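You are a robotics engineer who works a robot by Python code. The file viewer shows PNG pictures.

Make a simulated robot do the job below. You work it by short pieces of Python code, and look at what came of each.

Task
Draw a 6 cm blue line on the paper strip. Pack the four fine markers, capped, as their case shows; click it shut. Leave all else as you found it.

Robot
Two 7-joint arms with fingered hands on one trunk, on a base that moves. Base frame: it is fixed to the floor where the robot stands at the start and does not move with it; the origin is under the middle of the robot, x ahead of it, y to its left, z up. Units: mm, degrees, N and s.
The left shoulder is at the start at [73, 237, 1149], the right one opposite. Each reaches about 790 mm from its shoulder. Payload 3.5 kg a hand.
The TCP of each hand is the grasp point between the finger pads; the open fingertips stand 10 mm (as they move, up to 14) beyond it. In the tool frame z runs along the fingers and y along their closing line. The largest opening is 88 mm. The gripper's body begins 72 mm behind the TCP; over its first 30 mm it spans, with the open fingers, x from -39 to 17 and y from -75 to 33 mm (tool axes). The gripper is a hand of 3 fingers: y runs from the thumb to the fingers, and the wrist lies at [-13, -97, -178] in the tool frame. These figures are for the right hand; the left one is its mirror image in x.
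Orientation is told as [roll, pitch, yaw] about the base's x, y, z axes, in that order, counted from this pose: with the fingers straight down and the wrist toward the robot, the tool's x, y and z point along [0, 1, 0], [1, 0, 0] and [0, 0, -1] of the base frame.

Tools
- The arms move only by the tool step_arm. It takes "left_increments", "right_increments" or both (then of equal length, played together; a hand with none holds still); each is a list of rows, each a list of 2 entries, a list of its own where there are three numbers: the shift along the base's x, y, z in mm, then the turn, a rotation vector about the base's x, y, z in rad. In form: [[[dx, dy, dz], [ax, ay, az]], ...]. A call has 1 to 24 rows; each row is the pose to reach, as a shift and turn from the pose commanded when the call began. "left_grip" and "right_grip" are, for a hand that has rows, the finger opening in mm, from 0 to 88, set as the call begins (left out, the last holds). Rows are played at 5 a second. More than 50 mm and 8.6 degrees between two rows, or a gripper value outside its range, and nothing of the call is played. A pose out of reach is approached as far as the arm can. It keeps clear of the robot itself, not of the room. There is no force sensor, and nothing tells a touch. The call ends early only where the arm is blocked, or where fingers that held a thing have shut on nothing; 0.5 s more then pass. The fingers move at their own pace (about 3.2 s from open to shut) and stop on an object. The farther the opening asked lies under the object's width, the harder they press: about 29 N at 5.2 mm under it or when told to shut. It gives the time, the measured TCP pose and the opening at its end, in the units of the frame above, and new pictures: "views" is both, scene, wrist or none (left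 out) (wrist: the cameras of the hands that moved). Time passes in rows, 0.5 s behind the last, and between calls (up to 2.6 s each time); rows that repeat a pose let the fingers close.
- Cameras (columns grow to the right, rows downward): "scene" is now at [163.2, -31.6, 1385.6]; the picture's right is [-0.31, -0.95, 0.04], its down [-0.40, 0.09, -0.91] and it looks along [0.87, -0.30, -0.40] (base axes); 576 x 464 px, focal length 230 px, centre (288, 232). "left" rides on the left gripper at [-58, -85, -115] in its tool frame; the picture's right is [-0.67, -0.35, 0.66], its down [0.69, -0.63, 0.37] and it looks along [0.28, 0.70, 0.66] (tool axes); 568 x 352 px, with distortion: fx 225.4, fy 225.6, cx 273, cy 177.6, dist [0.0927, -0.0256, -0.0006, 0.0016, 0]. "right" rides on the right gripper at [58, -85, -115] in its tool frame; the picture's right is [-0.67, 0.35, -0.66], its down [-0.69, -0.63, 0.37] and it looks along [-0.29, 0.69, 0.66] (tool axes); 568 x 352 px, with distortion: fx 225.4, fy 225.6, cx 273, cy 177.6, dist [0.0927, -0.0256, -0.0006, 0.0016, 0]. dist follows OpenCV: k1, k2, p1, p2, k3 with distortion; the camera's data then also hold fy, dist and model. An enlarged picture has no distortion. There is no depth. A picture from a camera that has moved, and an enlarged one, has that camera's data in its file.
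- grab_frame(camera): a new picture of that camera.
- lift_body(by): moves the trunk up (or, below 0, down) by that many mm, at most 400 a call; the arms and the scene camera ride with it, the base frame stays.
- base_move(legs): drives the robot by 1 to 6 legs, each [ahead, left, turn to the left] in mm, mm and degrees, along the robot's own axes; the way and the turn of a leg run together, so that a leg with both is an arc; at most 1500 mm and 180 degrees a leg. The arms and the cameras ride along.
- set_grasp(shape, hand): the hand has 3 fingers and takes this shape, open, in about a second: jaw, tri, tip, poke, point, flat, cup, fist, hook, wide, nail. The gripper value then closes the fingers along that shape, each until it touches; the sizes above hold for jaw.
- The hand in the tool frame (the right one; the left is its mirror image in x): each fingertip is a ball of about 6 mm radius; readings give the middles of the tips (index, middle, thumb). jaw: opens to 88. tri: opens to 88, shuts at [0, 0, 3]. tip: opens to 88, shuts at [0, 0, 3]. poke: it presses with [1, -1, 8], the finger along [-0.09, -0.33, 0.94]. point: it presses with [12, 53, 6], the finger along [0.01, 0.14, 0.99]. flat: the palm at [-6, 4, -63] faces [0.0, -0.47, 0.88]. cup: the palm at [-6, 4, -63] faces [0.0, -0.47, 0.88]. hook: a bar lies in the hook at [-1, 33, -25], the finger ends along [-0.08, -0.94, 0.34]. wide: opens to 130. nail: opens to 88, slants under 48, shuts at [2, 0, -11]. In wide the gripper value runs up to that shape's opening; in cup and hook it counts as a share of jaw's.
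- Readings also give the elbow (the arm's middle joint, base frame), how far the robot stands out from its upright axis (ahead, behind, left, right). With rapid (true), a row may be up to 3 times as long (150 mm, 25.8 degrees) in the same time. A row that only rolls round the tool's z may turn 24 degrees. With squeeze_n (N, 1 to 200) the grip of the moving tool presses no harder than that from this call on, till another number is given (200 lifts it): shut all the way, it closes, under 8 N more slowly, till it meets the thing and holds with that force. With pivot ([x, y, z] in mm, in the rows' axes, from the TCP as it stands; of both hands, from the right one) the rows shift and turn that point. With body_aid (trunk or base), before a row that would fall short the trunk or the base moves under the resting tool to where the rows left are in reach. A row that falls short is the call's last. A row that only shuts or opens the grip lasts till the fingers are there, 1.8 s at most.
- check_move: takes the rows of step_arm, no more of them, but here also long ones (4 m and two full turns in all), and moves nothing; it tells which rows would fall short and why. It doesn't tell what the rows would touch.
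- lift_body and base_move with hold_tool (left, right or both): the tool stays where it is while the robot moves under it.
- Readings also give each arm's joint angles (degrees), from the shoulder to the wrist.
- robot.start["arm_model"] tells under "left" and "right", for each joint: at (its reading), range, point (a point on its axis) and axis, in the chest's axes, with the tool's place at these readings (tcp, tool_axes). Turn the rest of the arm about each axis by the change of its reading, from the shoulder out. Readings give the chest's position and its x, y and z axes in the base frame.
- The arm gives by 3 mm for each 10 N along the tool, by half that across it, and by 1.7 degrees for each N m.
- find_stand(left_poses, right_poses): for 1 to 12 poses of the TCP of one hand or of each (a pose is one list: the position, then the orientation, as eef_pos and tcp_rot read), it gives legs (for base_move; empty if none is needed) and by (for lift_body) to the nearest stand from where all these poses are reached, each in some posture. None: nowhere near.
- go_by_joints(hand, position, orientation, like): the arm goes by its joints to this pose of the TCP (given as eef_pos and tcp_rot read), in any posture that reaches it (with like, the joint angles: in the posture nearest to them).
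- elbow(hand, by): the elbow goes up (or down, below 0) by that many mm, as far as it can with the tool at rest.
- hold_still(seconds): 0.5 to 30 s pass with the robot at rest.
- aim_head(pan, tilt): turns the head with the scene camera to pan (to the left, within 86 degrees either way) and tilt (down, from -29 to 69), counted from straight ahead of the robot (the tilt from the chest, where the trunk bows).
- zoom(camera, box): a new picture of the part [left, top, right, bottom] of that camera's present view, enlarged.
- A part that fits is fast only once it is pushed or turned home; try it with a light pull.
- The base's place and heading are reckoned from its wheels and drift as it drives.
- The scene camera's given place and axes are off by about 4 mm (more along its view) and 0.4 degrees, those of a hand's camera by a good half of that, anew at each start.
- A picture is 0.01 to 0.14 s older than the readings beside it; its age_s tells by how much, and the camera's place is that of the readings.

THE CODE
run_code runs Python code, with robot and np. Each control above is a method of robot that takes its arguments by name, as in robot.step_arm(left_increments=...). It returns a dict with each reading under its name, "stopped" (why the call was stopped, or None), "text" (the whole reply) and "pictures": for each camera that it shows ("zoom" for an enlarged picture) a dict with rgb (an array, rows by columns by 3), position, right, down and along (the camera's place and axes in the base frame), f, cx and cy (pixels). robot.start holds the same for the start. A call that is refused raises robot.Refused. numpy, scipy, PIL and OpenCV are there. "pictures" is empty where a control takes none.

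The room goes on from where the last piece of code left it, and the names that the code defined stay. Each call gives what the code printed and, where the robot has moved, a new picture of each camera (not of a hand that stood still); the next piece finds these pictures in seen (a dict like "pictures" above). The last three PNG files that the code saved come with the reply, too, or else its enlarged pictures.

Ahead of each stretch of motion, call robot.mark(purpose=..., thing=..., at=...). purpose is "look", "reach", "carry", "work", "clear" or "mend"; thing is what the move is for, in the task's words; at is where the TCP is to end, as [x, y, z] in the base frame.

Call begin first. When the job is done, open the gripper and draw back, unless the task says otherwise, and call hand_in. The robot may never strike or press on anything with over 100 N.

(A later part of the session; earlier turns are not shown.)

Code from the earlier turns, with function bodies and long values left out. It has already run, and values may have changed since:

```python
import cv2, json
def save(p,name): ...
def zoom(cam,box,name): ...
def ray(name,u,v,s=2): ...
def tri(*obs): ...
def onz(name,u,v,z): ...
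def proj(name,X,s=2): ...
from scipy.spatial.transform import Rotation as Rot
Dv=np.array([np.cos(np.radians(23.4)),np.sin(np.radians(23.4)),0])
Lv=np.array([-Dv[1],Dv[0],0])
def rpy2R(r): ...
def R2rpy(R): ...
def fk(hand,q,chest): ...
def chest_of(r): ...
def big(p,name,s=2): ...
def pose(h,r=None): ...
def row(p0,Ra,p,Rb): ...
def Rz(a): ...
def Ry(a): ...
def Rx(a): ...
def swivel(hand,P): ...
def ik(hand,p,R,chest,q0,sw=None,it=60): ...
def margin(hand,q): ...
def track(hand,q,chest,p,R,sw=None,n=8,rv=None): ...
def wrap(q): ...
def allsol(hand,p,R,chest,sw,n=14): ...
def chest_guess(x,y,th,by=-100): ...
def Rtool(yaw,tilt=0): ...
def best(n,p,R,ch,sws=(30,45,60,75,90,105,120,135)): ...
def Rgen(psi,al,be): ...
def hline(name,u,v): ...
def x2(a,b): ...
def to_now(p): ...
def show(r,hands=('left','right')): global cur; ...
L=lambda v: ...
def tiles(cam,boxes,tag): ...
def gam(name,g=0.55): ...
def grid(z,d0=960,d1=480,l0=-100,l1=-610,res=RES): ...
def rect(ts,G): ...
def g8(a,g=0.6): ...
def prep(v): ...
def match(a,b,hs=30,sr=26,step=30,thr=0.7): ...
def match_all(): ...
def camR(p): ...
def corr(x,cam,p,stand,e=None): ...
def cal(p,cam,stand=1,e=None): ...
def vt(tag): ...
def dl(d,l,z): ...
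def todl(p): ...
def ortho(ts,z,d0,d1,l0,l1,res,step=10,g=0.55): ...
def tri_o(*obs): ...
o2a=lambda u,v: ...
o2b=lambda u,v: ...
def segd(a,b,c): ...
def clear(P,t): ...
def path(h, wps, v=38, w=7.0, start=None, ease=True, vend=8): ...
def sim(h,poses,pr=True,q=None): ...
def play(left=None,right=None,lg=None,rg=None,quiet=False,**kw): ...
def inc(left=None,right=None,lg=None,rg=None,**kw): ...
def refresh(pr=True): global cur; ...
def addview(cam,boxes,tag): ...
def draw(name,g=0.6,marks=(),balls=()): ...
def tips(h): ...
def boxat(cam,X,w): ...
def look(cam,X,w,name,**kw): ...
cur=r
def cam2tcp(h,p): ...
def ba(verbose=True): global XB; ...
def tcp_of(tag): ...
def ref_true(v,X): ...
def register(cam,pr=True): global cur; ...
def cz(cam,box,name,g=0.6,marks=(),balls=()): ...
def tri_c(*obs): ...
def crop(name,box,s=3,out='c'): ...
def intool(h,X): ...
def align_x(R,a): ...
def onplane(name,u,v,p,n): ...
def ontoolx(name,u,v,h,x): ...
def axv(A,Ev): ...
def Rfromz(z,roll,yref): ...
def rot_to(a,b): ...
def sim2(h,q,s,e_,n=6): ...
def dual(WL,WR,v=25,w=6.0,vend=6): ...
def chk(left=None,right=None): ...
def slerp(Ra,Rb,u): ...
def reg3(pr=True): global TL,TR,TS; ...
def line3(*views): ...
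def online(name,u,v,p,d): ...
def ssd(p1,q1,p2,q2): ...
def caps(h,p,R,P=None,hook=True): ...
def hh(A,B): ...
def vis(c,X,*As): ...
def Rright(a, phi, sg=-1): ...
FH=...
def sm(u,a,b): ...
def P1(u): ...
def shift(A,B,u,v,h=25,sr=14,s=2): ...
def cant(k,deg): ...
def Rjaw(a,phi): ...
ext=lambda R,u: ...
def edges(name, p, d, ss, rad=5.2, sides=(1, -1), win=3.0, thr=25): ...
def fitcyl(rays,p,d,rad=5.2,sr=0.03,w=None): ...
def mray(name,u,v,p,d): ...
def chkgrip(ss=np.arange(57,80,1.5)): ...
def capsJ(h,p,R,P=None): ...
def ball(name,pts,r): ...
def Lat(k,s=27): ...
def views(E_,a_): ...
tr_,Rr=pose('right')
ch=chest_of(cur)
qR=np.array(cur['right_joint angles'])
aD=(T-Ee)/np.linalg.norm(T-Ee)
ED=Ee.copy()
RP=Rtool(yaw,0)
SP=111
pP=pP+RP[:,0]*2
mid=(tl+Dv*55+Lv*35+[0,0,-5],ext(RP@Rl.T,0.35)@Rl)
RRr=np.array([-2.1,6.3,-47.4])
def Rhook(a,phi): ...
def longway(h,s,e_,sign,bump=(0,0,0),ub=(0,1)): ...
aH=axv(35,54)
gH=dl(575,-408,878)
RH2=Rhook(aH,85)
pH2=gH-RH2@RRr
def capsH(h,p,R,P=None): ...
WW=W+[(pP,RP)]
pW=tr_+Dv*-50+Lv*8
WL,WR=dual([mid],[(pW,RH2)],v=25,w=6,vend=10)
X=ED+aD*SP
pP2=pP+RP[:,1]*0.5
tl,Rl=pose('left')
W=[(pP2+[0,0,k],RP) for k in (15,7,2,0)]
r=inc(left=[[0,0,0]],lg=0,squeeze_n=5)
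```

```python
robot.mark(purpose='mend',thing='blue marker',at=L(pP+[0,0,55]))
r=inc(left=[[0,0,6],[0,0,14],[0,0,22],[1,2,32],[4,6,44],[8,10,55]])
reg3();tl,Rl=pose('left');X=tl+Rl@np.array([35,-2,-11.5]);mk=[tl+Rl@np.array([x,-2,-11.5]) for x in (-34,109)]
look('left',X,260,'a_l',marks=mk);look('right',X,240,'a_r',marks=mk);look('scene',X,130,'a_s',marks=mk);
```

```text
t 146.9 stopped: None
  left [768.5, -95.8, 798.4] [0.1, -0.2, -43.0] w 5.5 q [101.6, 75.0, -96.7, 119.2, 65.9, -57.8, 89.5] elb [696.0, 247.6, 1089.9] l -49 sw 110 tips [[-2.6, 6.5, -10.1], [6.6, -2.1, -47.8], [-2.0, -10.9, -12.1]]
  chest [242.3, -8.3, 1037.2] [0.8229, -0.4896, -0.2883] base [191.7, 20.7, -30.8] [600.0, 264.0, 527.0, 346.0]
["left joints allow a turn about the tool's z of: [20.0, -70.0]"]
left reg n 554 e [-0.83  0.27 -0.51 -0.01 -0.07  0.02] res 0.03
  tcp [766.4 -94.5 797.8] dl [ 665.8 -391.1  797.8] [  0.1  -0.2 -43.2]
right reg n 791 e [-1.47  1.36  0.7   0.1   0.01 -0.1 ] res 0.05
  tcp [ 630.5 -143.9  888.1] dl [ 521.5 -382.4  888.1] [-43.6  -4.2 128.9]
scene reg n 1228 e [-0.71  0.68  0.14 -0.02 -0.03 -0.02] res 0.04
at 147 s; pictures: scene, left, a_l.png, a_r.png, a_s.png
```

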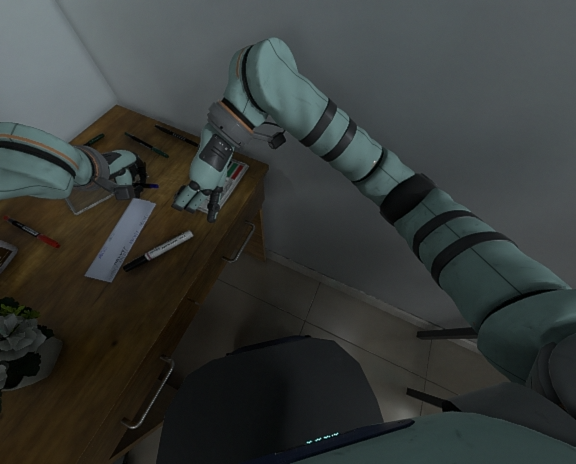

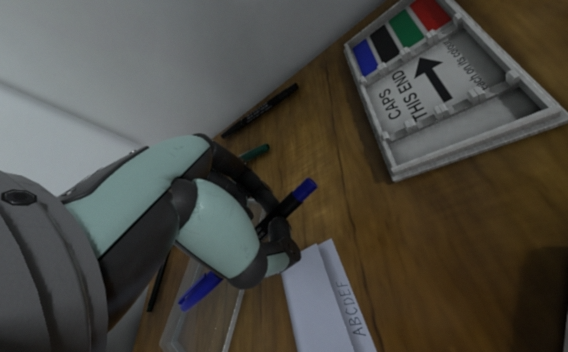

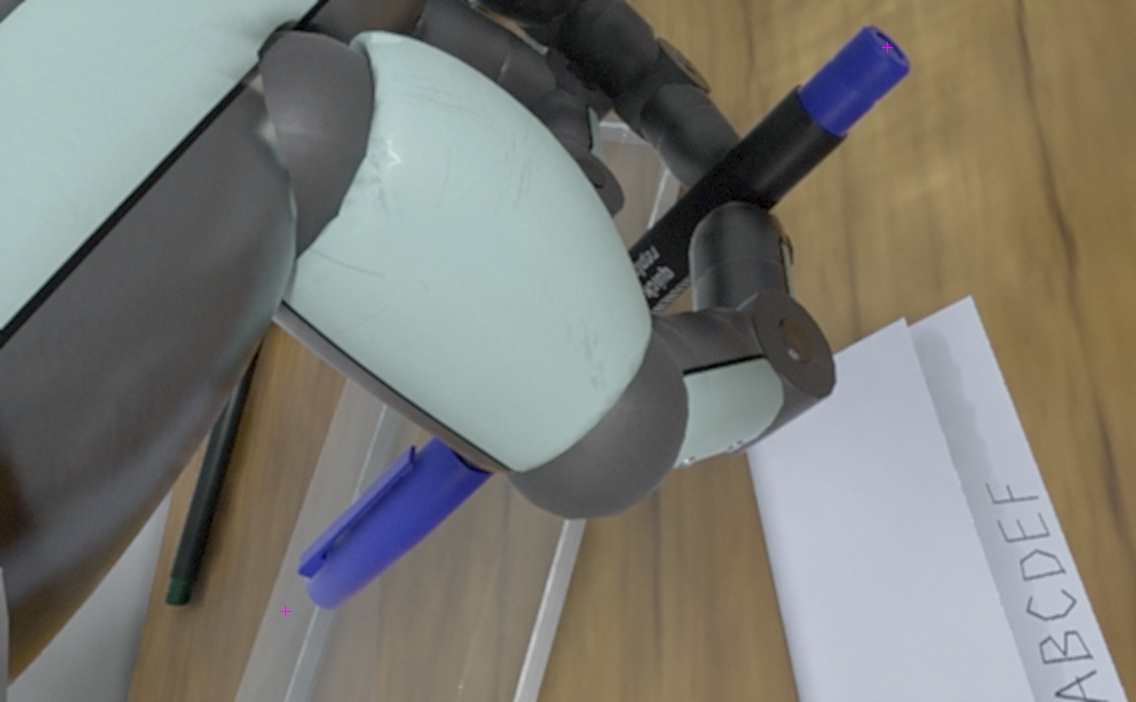

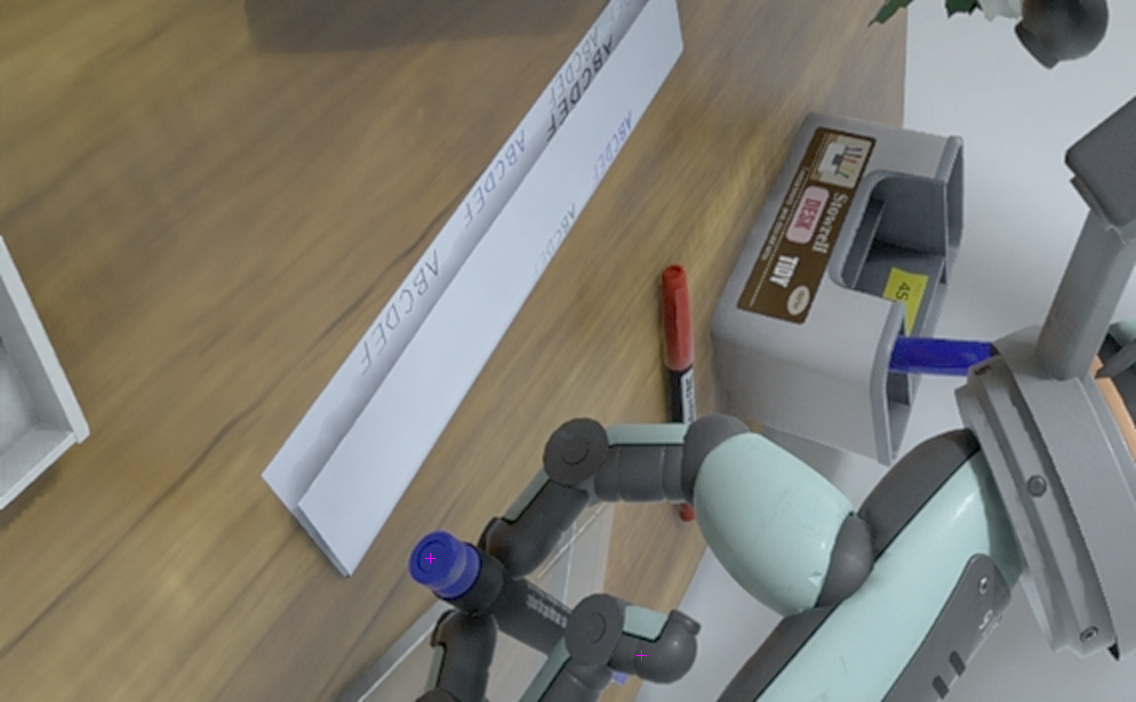

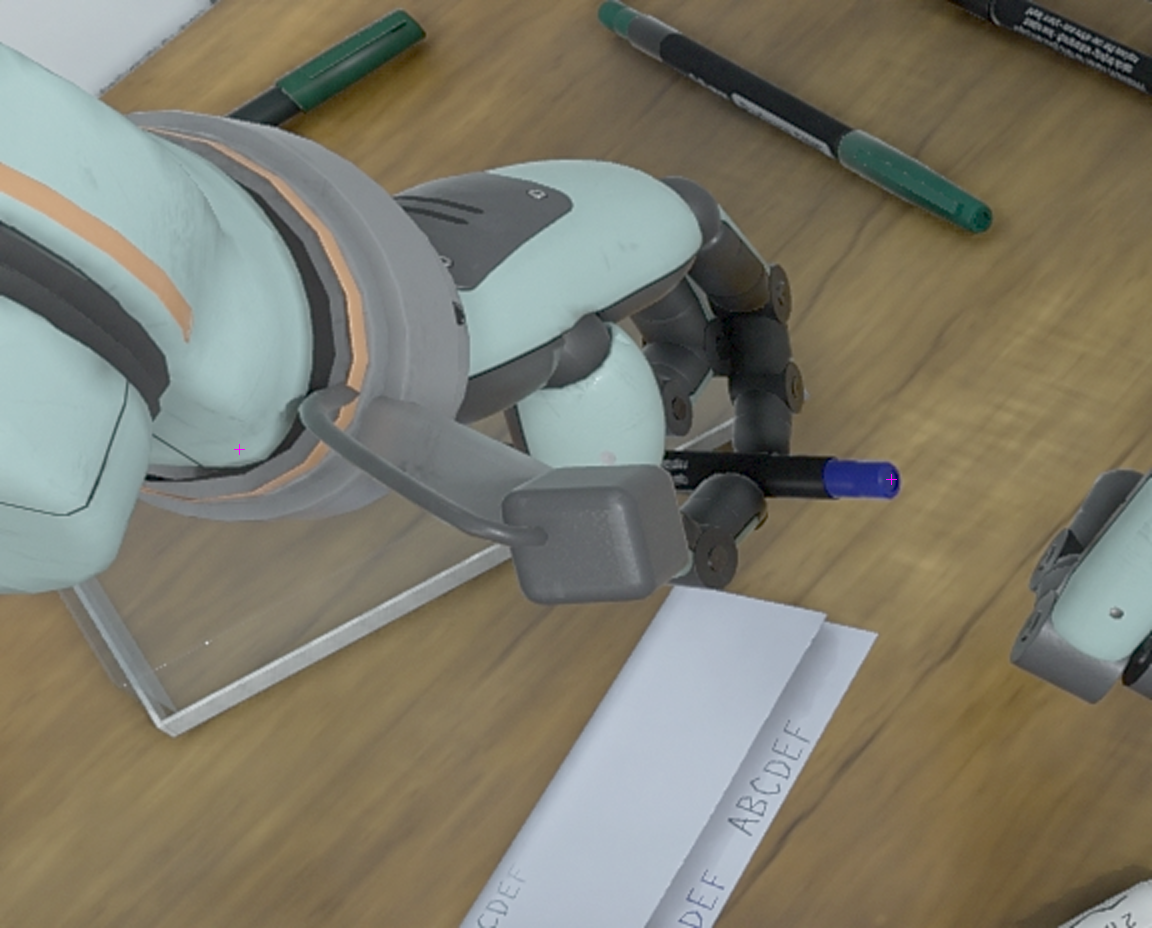

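```python
tl,Rl=pose('left');tr_,Rr=pose('right');ch=chest_of(cur);qL=np.array(cur['left_joint angles']);qR=np.array(cur['right_joint angles'])
Tt=intool('left',tri(('a_l',890,46),('a_r',432,560),('a_s',894,480))[0]);print(Tt)
c,d_=ray('a_l',322,597);c=intool('left',c);d_=Rl.T@d_;b=(c-Tt)@d_;Et=c+d_*(-b+np.sqrt(b*b-((c-Tt)@(c-Tt)-143**2)));print(Et)
axt=(Tt-Et)/143
aH=axv(35,54);gH=dl(590,-410,875);RH2=Rhook(aH,85);RH1=Rjaw(-aH,-24)
RH2o=Rright(aH,85,-1)   # hook square to the marker for threading
holeo=np.array([-1.5,19.5,-39.5]);pH2=gH-RH2@RRr;pH2o=pH2.copy();gO=pH2o+RH2o@holeo
pPre=gO+aH*50-RH1@Et
F,rl=longway('left',(tl,Rl),(pPre,RH1),1,bump=Dv*15+Lv*15,ub=(-0.12,0.7));off=F(0)[0]-tl
G_=lambda u:(F(u)[0]-off*(1-u),F(u)[1])
q=qL.copy();B=capsH('right',tr_,Rr,fk('right',qR,ch)[2]);q2,e,P2=ik('right',pH2o,RH2o,ch,qR);B2=capsH('right',pH2o,RH2o,P2)
for u in np.linspace(0,1,21):
    p,R=G_(u);q,e,P=ik('left',p,R,ch,q);A=capsJ('left',p,R,P);A['m']=(p+R@Et,p+R@Tt,6);d_=hh(A,B);d2=hh(A,B2)
    print(round(u,2),todl(p).round(),todl(p+R@Et).round(),q.round(),round(swivel('left',P)),round(clear(P,p)),round(d_[0]),d_[1:],round(d2[0]),d2[1:])
print(rl)
```

```text
[-34.5  -2.1 -11.8]
[108.4   0.1  -4.8]
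0.0 [ 666. -391.  798.] [ 765. -348.  803.] [101.  75. -97. 119.  66. -58.  90.] 110 75 37 ('cam', 'f3') 19 ('cam', 'f1')
0.05 [ 672. -383.  805.] [ 774. -353.  826.] [104.  75. -99. 120.  67. -61.  81.] 111 80 39 ('cam', 'f2') 25 ('th0', 'f3')
0.1 [ 678. -374.  815.] [ 779. -360.  850.] [ 107.   75. -100.  122.   69.  -65.   73.] 112 86 46 ('cam', 'f2') 29 ('m', 'f3')
0.15 [ 683. -366.  829.] [ 781. -367.  876.] [ 111.   75. -102.  123.   72.  -68.   64.] 113 92 56 ('cam', 'f2') 30 ('f1', 'f3')
0.2 [ 688. -359.  844.] [ 779. -376.  901.] [ 114.   75. -103.  124.   75.  -72.   55.] 113 98 68 ('cam', 'f2') 31 ('f1', 'f3')
0.25 [ 693. -352.  861.] [ 773. -385.  926.] [ 118.   75. -104.  125.   79.  -76.   46.] 114 104 82 ('cam', 'f2') 36 ('f1', 'f3')
0.3 [ 697. -346.  879.] [ 765. -395.  948.] [ 121.   75. -105.  126.   83.  -80.   37.] 114 109 98 ('cam', 'f2') 42 ('f1', 'f3')
0.35 [ 700. -341.  898.] [ 754. -406.  967.] [ 124.   75. -106.  127.   86.  -84.   28.] 115 114 98 ('palm', 'f3') 50 ('f1', 'f3')
0.4 [ 702. -338.  916.] [ 742. -415.  982.] [ 127.   74. -107.  127.   90.  -88.   19.] 116 119 98 ('palm', 'f3') 57 ('f1', 'f1')
0.45 [ 704. -336.  934.] [ 728. -424.  993.] [ 130.   74. -107.  127.   94.  -92.   11.] 116 123 100 ('palm', 'f3') 63 ('f1', 'f1')
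0.5 [ 705. -336.  951.] [ 713. -432.  999.] [ 132.   73. -108.  127.   98.  -96.    2.] 117 127 103 ('palm', 'f3') 71 ('f1', 'f1')
0.55 [ 704. -336.  966.] [ 698. -439. 1001.] [ 134.   71. -108.  127.  101.  -99.   -7.] 118 130 107 ('palm', 'f3') 79 ('f1', 'f1')
0.6 [ 704. -339.  978.] [ 683. -443.  998.] [ 136.   70. -109.  127.  105. -103.  -15.] 119 132 110 ('palm', 'f3') 87 ('f1', 'f1')
0.65 [ 703. -343.  986.] [ 670. -446.  991.] [ 137.   68. -109.  126.  107. -106.  -24.] 120 134 110 ('wrist', 'palm') 93 ('f1', 'f1')
0.7 [ 701. -348.  991.] [ 658. -446.  978.] [ 138.   67. -109.  125.  110. -110.  -32.] 121 135 106 ('wrist', 'palm') 80 ('m', 'flange')
0.75 [ 699. -353.  994.] [ 647. -444.  964.] [ 138.   65. -110.  124.  112. -113.  -40.] 122 135 100 ('wrist', 'flange') 64 ('m', 'flange')
0.8 [ 696. -359.  995.] [ 638. -438.  949.] [ 138.   63. -110.  123.  114. -116.  -48.] 123 136 93 ('wrist', 'flange') 51 ('m', 'flange')
0.85 [ 693. -365.  995.] [ 630. -430.  935.] [ 138.   61. -110.  122.  117. -119.  -56.] 124 136 86 ('wrist', 'flange') 43 ('m', 'flange')
0.9 [ 689. -371.  995.] [ 623. -419.  923.] [ 138.   58. -111.  121.  119. -122.  -64.] 125 137 79 ('wrist', 'flange') 38 ('m', 'palm')
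0.95 [ 685. -376.  993.] [ 618. -406.  912.] [ 138.   56. -111.  119.  122. -126.  -71.] 126 137 72 ('wrist', 'flange') 31 ('m', 'palm')
1.0 [ 681. -381.  990.] [ 615. -391.  905.] [ 138.   54. -111.  118.  125. -129.  -79.] 127 138 65 ('wrist', 'flange') 28 ('m', 'palm')
212.96555446717022
at 147 s; pictures: none, as the robot has not moved
```

```python
robot.mark(purpose='mend',thing='blue marker',at=L(pPre))
W1=path('left',[G_(u) for u in np.linspace(0,0.5,15)[1:]],v=30,w=8.2,vend=15)
W2=path('left',[G_(u) for u in np.linspace(0.5,1,15)[1:]],v=30,w=8.2,start=W1[-1],vend=9)
print(len(W1),len(W2))
r=play(left=W1);assert r['stopped'] is None and r['left_gripper_width']>3
cur=dict(cur);cur['left_eef_pos']=L(W1[-1][0]);cur['left_tcp_rot']=L(R2rpy(W1[-1][1]));cur['right_eef_pos']=L(tr_);cur['right_tcp_rot']=L(R2rpy(Rr))
WR=path('right',[(pH2o,RH2o)],v=12,w=3,vend=3)
r=play(W2,WR)
reg3();tl,Rl=pose('left');Ee=tl+Rl@Et;a3=Rl@axt;mk=[Ee+a3*s for s in (0,48.5,143)]
look('left',Ee+a3*20,200,'a_l',marks=mk);look('right',Ee+a3*20,240,'a_r',marks=mk);look('scene',Ee+a3*20,130,'a_s',marks=mk);
```

```text
16 16
t 150.6 stopped: None
  left [780.9, -30.5, 953.1] [52.7, 57.5, -100.8] w 5.6 q [134.2, 72.9, -108.5, 127.1, 99.4, -95.7, 1.3] elb [666.8, 222.6, 1192.1] l -61 sw 118 tips [[-2.6, 6.8, -11.8], [6.6, -2.1, -47.8], [-2.0, -10.9, -12.1]]
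  chest [242.3, -9.0, 1036.1] [0.8225, -0.4893, -0.2902] base [191.7, 20.7, -30.8] [580.0, 264.0, 490.0, 346.0]
["left joints allow a turn about the tool's z of: [110.0, -100.0]"]
t 154.3 stopped: None
  left [775.8, -81.9, 991.7] [-63.0, 24.7, 85.9] w 5.6 q [138.7, 54.9, -111.1, 118.3, 125.1, -129.2, -79.3] elb [659.0, 123.5, 1218.7] l -148 sw 127 tips [[-2.6, 6.8, -11.8], [6.6, -2.1, -47.8], [-2.0, -10.9, -12.1]]
  right [733.2, -126.6, 837.0] [-53.8, -3.8, 129.5] w 21.7 q [75.1, 9.0, -29.1, 63.5, 125.8, -96.8, -99.5] elb [414.0, -340.1, 885.4] l -477 sw 36 tips [[6.4, 10.7, -26.4], [-8.3, 11.7, -21.6], [41.3, 41.4, -34.5]]
  chest [242.5, -9.2, 1036.1] [0.8224, -0.4892, -0.2905] base [191.7, 20.7, -30.8] [655.0, 264.0, 402.0, 305.0]
["left joints allow a turn about the tool's z of: [120.0, -350.0]", "right joints allow a turn about the tool's z of: [120.0, -90.0]"]
left reg n 763 e [-0.94  0.92 -0.17 -0.1   0.12 -0.06] res 0.05
  tcp [776.4 -79.9 991.5] dl [ 680.8 -381.7  991.5] [-62.9  24.7  85.9]
right reg n 736 e [-1.78  1.27 -0.3  -0.02  0.13 -0.04] res 0.06
  tcp [ 730.9 -125.4  837.6] dl [ 621.  -405.4  837.6] [-53.9  -3.8 129.6]
scene reg n 1265 e [-0.45  0.44 -0.02 -0.   -0.02 -0.01] res 0.04
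at 154 s; pictures: scene, right, left, a_l.png, a_r.png, a_s.png
```

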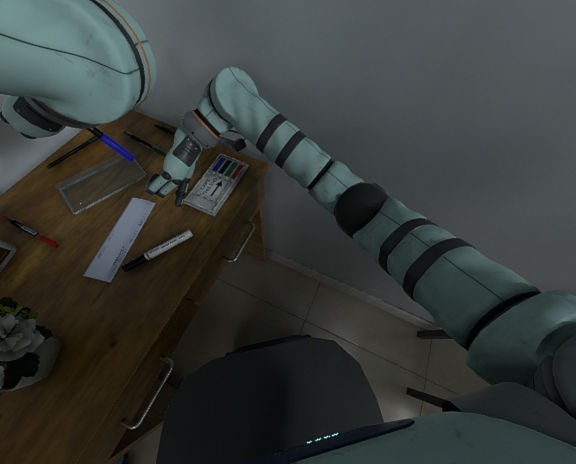

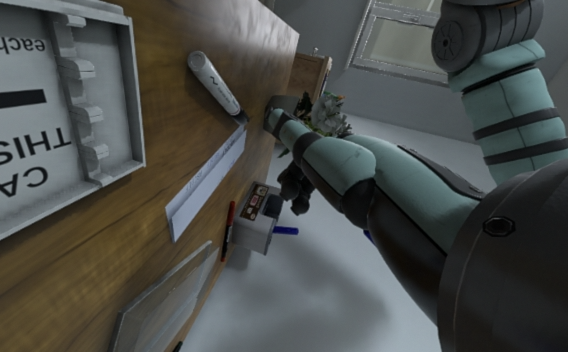

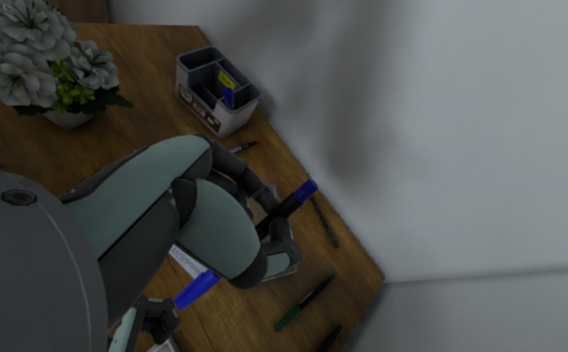

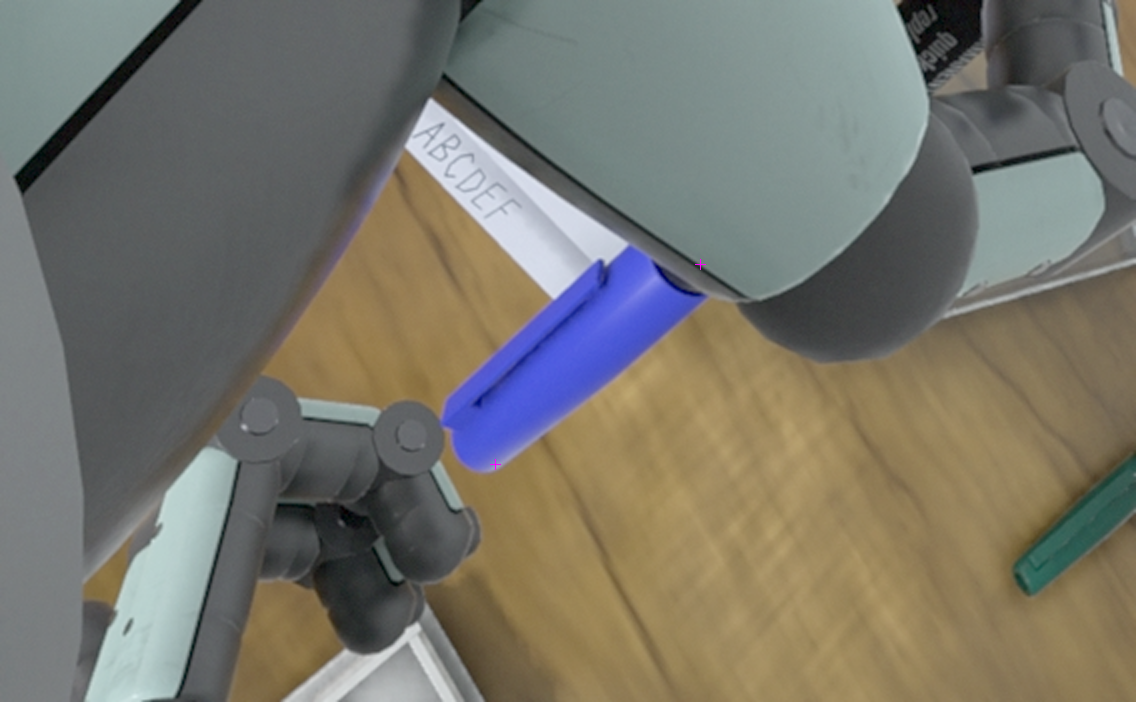

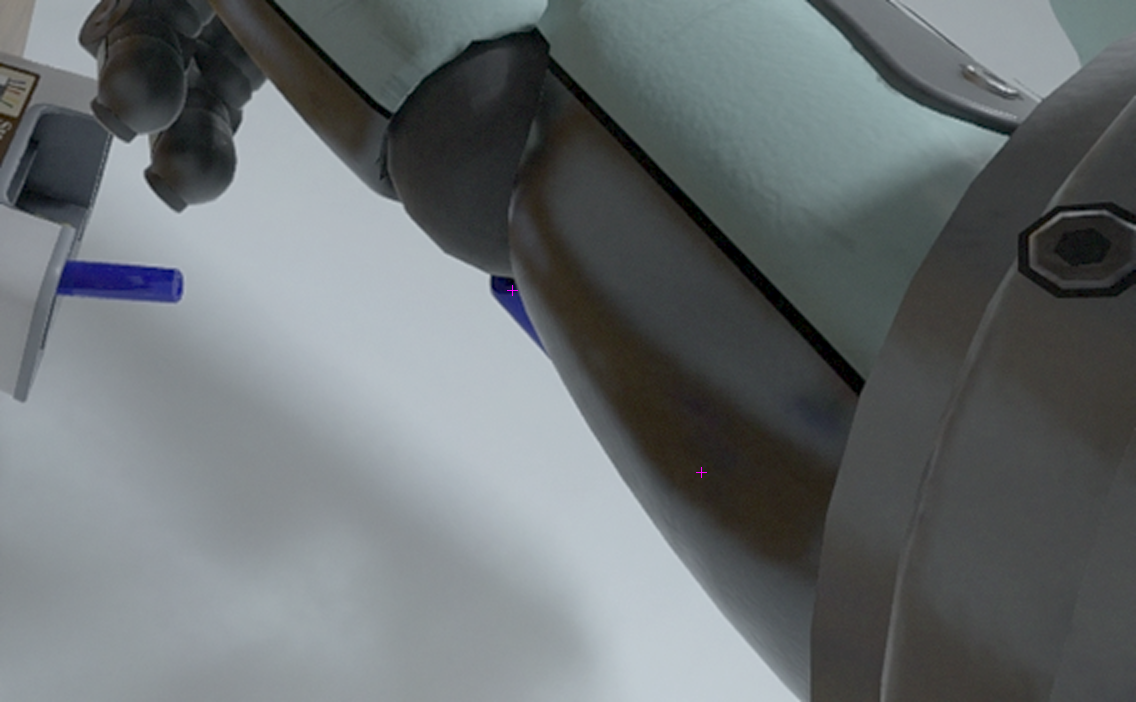

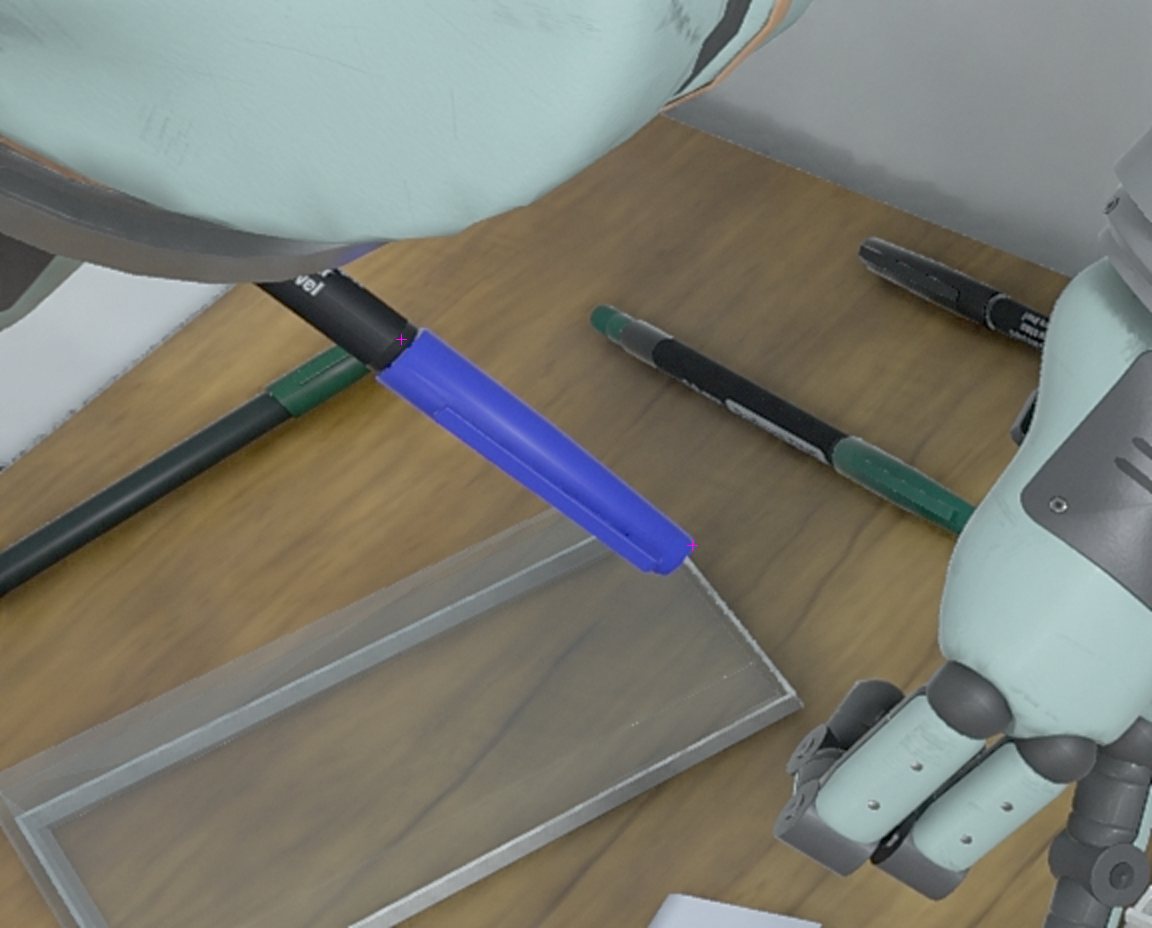

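```python
Ee,e=tri(('a_l',478,451),('a_s',678,556),('a_r',506,280));print(intool('left',Ee),e,intool('right',Ee))
Pn=tl+Rl@np.array([-2.3,-2,-11.2]);a3=(Pn-Ee)/np.linalg.norm(Pn-Ee);Et=intool('left',Ee);axt=Rl.T@a3
tr_,Rr=pose('right');print(Rr.T@a3*100)
ho=tr_+Rr@np.array([-1.5,18.8,-39.5]);aO=-Rr[:,0];R1=rot_to(a3,aO)@Rl
W=path('left',[(ho+aO*24-R1@Et,R1),(ho-aO*33-R1@Et,R1)],v=16,w=3,vend=5);sim('left',W)
B=capsH('right',tr_,Rr);print(min(hh(capsJ('left',*w),B) for w in W))
robot.mark(purpose='mend',thing='cap of the blue marker',at=L(W[-1][0]))
r=play(left=W);assert r['stopped'] is None
reg3(False);tl,Rl=pose('left');Ee=tl+Rl@Et;a3=Rl@axt;mk=[Ee+a3*s for s in (0,48.5,143)]
print(intool('right',Ee),intool('right',mk[1]))
look('left',Ee+a3*30,160,'a_l',marks=mk);look('right',Ee+a3*20,200,'a_r',marks=mk);look('scene',Ee+a3*30,110,'a_s',marks=mk);
```

```text
[108.1   2.5  -6.4] [1.  0.7 0.6] [-53.2  22.  -40.2]
[-99.8   1.6  -6.2]
sim 8 rows; end q [ 131.   45. -111.  117.  122. -124.  -72.] sw 127.0 min margin/obst/sw/wall [ 26. 128. 125. 201.]
(np.float64(38.70501458408734), 'f1', 'f1')
t 156.3 stopped: None
  left [742.1, -109.8, 917.9] [-59.6, 26.3, 86.9] w 5.6 q [132.1, 45.1, -111.3, 117.9, 122.2, -123.4, -71.5] elb [664.0, 76.8, 1187.6] l -193 sw 128 tips [[-2.6, 6.8, -11.8], [6.6, -2.1, -47.8], [-2.0, -10.9, -12.1]]
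  chest [242.5, -9.4, 1036.1] [0.8224, -0.4891, -0.2906] base [191.7, 20.7, -30.8] [655.0, 264.0, 358.0, 305.0]
["left joints allow a turn about the tool's z of: [130.0, -320.0]"]
[ 31.5  20.  -39.4] [-17.   19.9 -39.6]
at 156 s; pictures: scene, left, a_l.png, a_r.png, a_s.png
```

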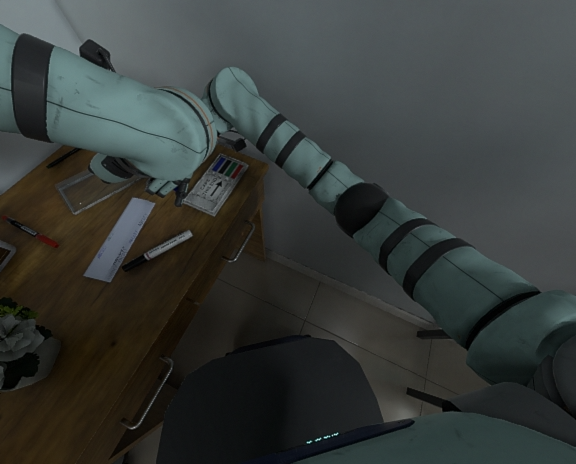

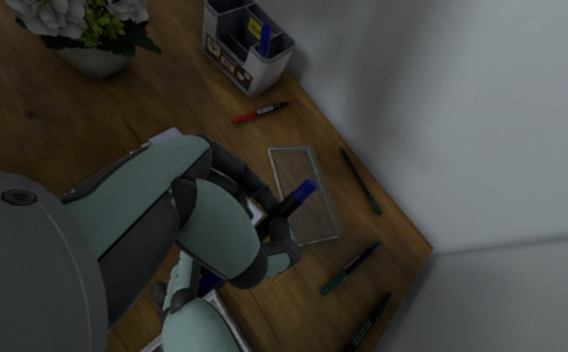

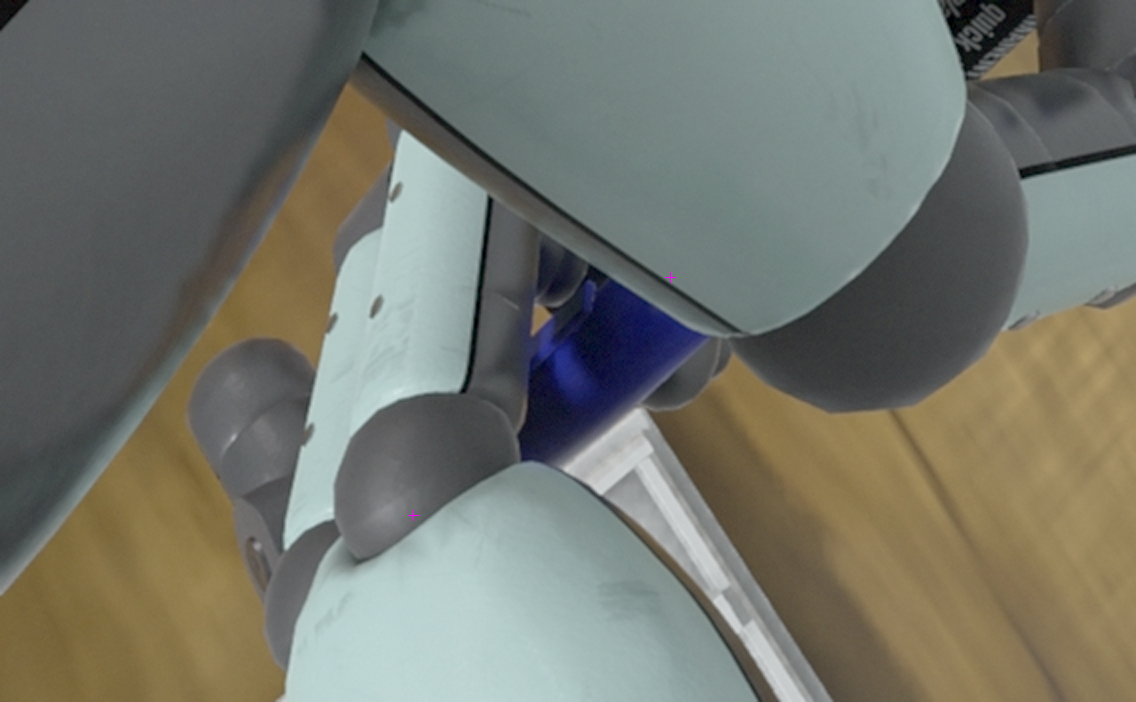

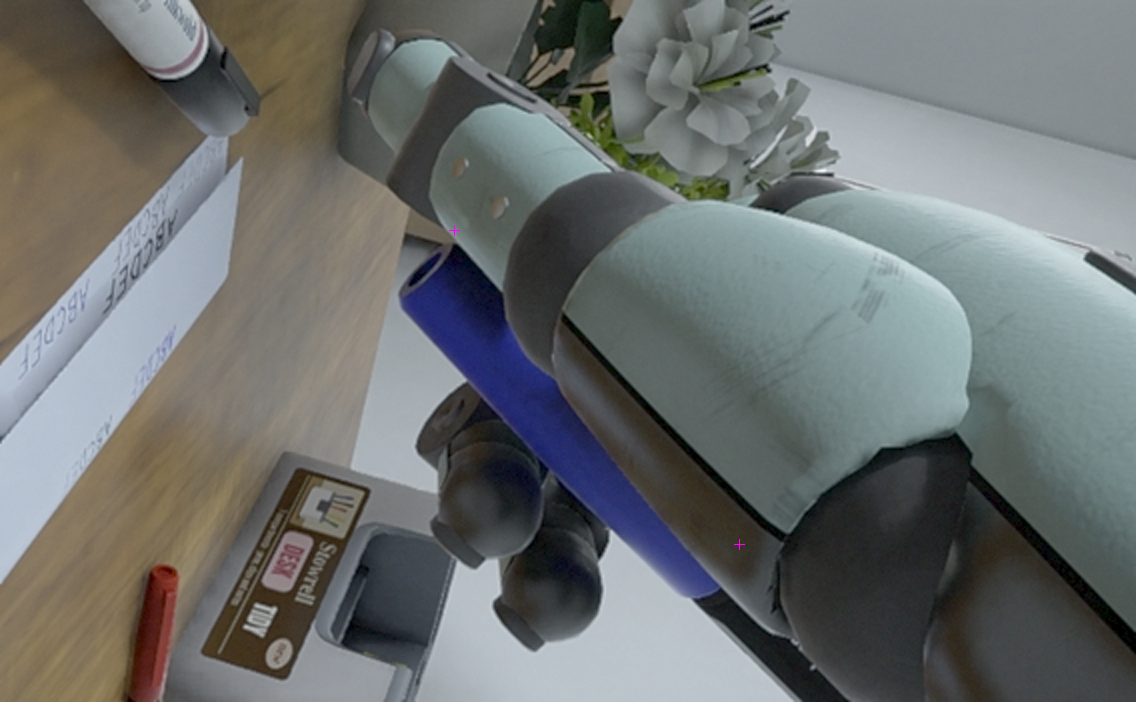

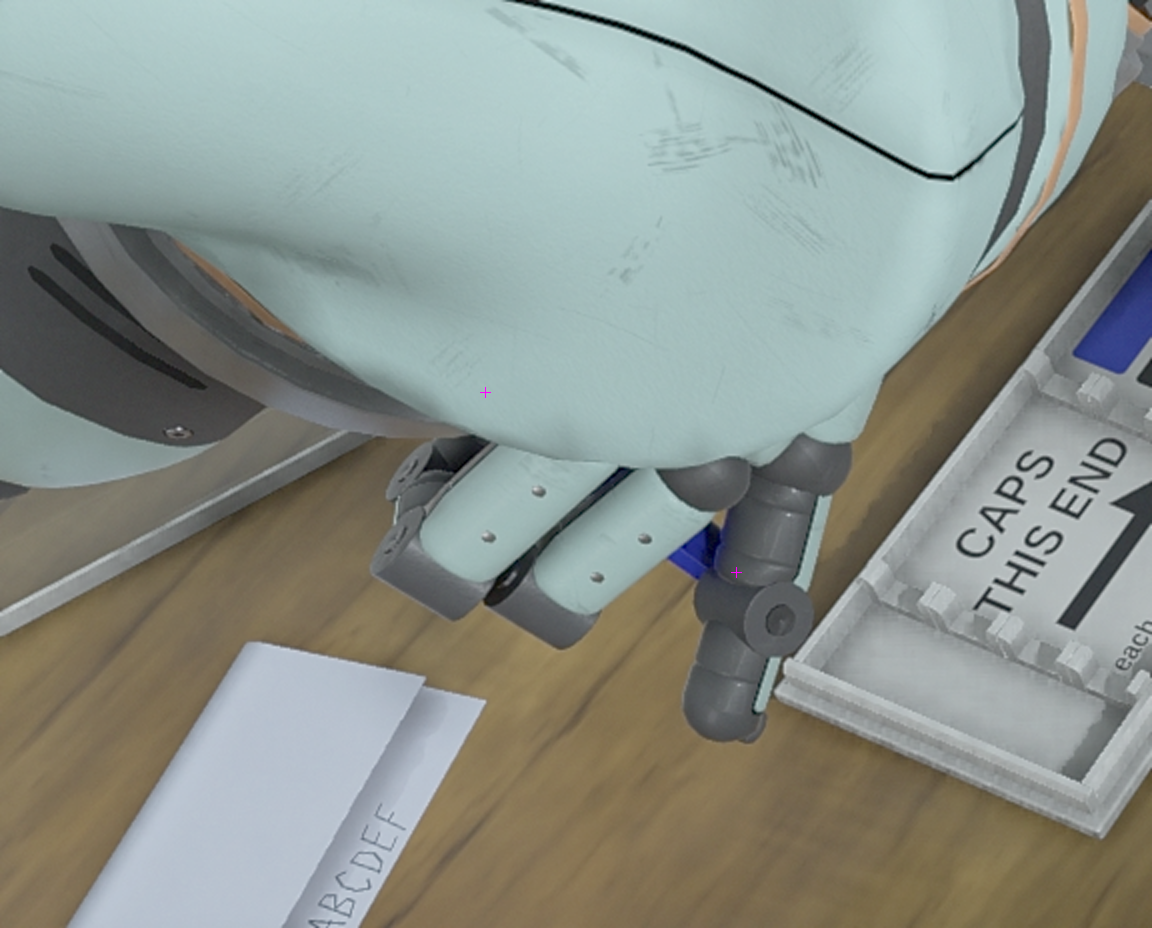

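```python
Pn=tl+Rl@np.array([-2.3,-2,-11.2]);c,d_=ray('a_l',655,312);n=np.cross(Pn-c,d_);n/=np.linalg.norm(n)
Ee=onplane('a_r',426,268,c,n);a3=(Pn-Ee)/np.linalg.norm(Pn-Ee)
print(intool('right',Ee),intool('right',Ee+a3*33),np.linalg.norm(Pn-Ee),intool('left',Ee))
for uv in ((680,593),(790,697)):
    c,d_=ray('a_r',*uv);n=np.cross(a3,d_);n/=np.linalg.norm(n);print(round((c-Ee)@n,2))
```

```text
[ 30.7  16.9 -35.9] [ -2.2  17.7 -37.1] 109.99099994159141 [107.2   3.2  -1.8]
-5.86
-5.69
at 156 s; pictures: none, as the robot has not moved
```

```python
Em=0.6*Ee+0.4*(tl+Rl@Et);a3=(Pn-Em)/np.linalg.norm(Pn-Em)
p0,R0_=pose('right');at_=np.array([-0.989,0.0,-0.148]);at_/=np.linalg.norm(at_)
Rg=rot_to(R0_@at_,a3)@R0_;pC=Em+a3*34-Rg@np.array([-1.5,8.3,-46.0])
rv=Rot.from_matrix(Rg@R0_.T).as_rotvec()
W=[(p0+(pC-p0)*u,cv2.Rodrigues(rv*u)[0]@R0_) for u in [0.12,0.26,0.41,0.55,0.69,0.82,0.92,1,1]]
r=play(right=W,rg=0,squeeze_n=200);show(r,['left'])
reg3(False);mk=[Em+a3*s for s in (0,48.5,143)]
look('left',Em+a3*60,260,'a_l',marks=mk);look('right',Em+a3*20,200,'a_r',marks=mk);look('scene',Em+a3*20,96,'a_s',marks=mk);
```

```text
t 158.5 stopped: None
  right [728.1, -116.0, 830.6] [-47.0, -2.7, 130.3] w 1.8 q [78.6, 8.1, -32.7, 61.2, 125.6, -99.0, -94.1] elb [425.1, -333.3, 898.6] l -475 sw 39 tips [[6.6, 1.6, -42.1], [-7.6, 2.8, -47.4], [36.3, 42.6, -36.2]]
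  chest [242.6, -9.3, 1036.1] [0.8224, -0.4892, -0.2906] base [191.7, 20.7, -30.8] [650.0, 264.0, 358.0, 306.0]
["right joints allow a turn about the tool's z of: [120.0, -70.0]"]
t 158.5 stopped: None
  left [742.2, -109.6, 918.1] [-59.5, 26.3, 86.9] w 5.7 q [132.1, 45.2, -111.2, 117.9, 122.2, -123.4, -71.6] elb [664.0, 76.8, 1187.6] l -193 sw 128 tips [[-2.6, 6.8, -11.8], [6.6, -2.1, -47.8], [-2.0, -10.9, -12.1]]
  chest [242.6, -9.3, 1036.1] [0.8224, -0.4892, -0.2906] base [191.7, 20.7, -30.8] [650.0, 264.0, 358.0, 306.0]
["right joints allow a turn about the tool's z of: [120.0, -70.0]"]
at 158 s; pictures: scene, right, a_l.png, a_r.png, a_s.png
```

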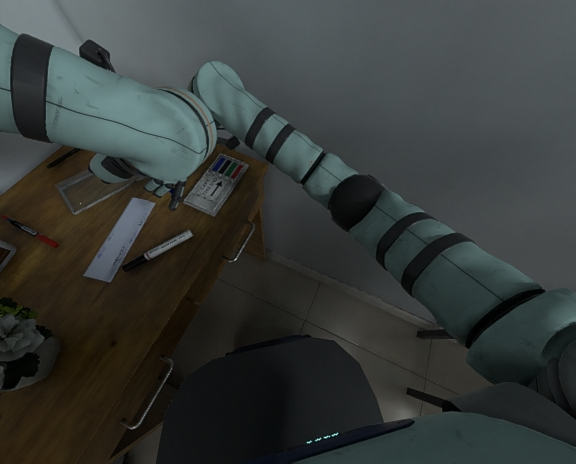

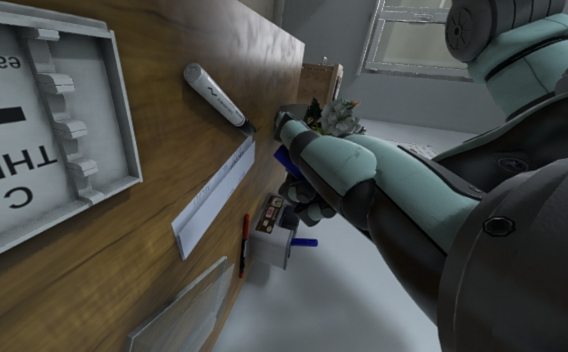

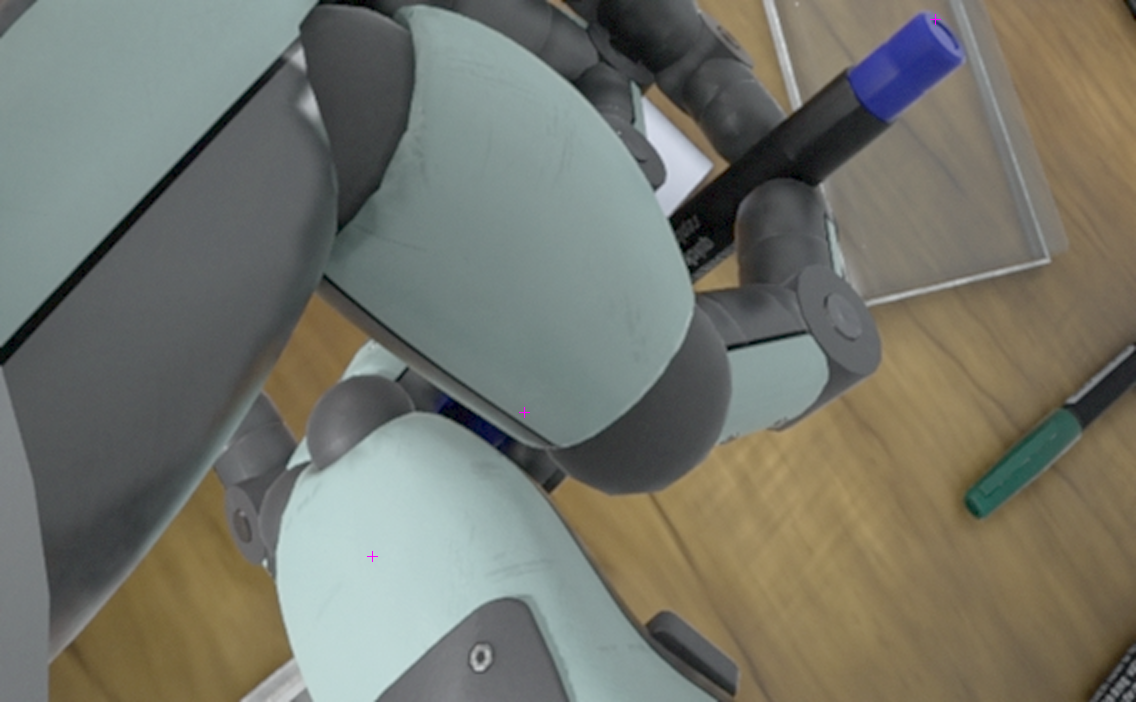

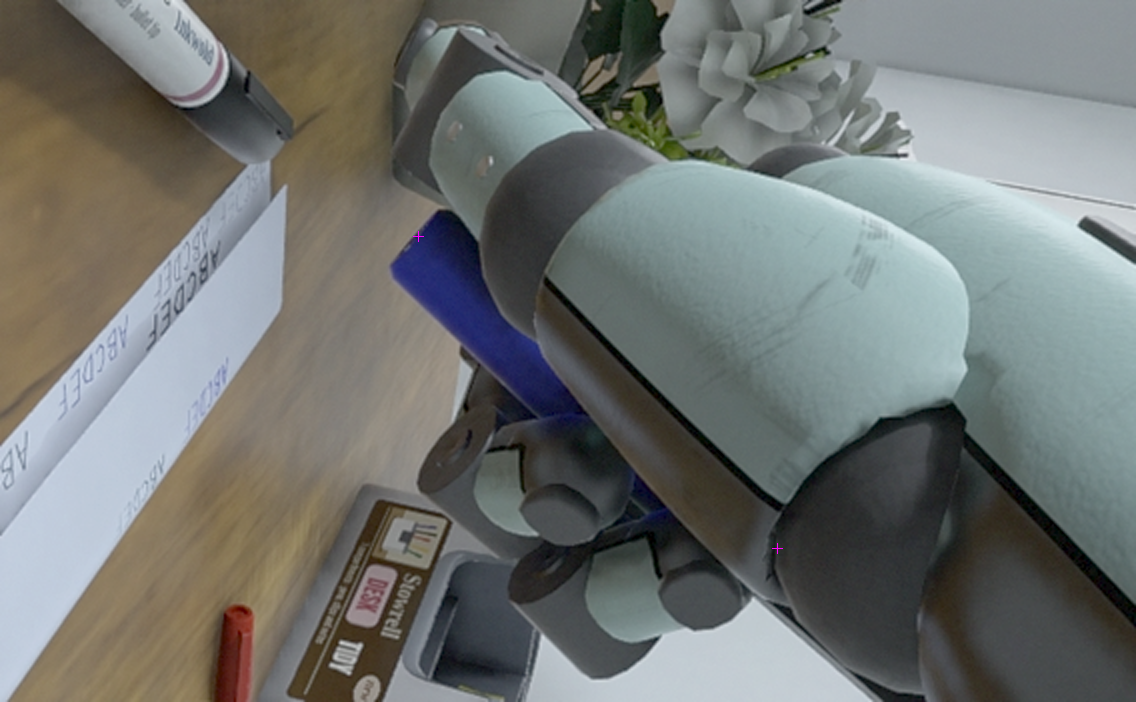

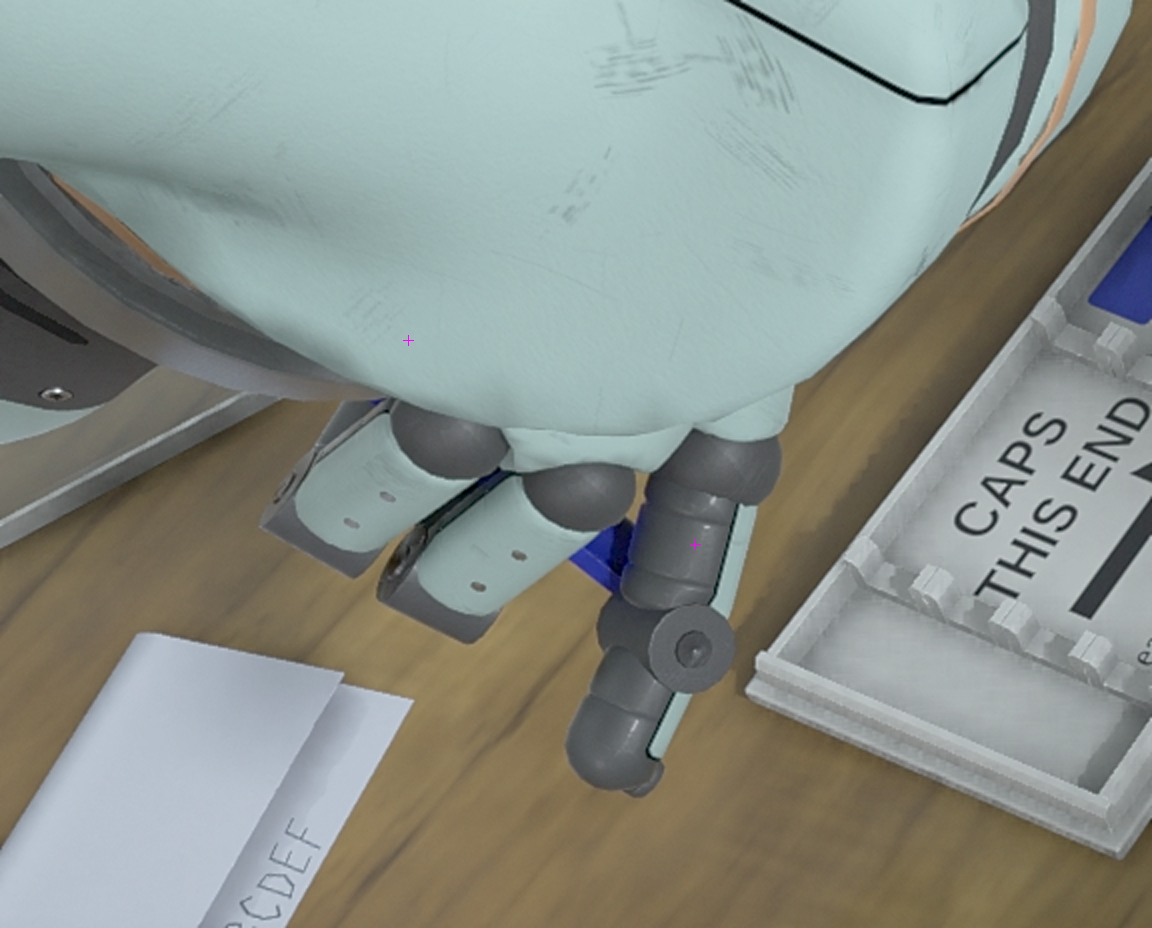

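```python
tr_,Rr=pose('right');print(intool('right',Em+a3*34))
dv=-Rr@np.array([0,3.5,3.5])
r=inc(right=[dv*k for k in (0.6,1,1,0.7,0.35,0)]);show(r,['left'])
reg3(False)
look('left',Em+a3*60,260,'a_l',marks=mk);look('right',Em+a3*20,200,'a_r',marks=mk);look('scene',Em+a3*20,96,'a_s',marks=mk);
```

```text
[ -0.7   8.5 -46.6]
t 160.2 stopped: None
  right [728.6, -116.5, 831.0] [-46.6, -2.8, 130.3] w 0.0 q [78.7, 8.2, -32.7, 61.1, 125.7, -99.2, -93.8] elb [425.1, -333.3, 898.6] l -475 sw 39 tips [[6.3, -1.0, -51.7], [-8.1, -0.4, -55.3], [42.7, 41.0, -35.4]]
  chest [242.5, -9.3, 1036.1] [0.8224, -0.4892, -0.2905] base [191.7, 20.7, -30.8] [651.0, 264.0, 358.0, 306.0]
["right joints allow a turn about the tool's z of: [120.0, -70.0]"]
t 160.2 stopped: None
  left [742.0, -109.7, 918.2] [-59.5, 26.4, 86.9] w 4.0 q [132.1, 45.2, -111.2, 118.0, 122.2, -123.4, -71.6] elb [664.0, 76.8, 1187.6] l -193 sw 128 tips [[-2.8, 5.1, -10.0], [6.6, -2.1, -47.8], [-2.0, -10.9, -12.1]]
  chest [242.5, -9.3, 1036.1] [0.8224, -0.4892, -0.2905] base [191.7, 20.7, -30.8] [651.0, 264.0, 358.0, 306.0]
["right joints allow a turn about the tool's z of: [120.0, -70.0]"]
at 160 s; pictures: scene, a_l.png, a_r.png, a_s.png
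```

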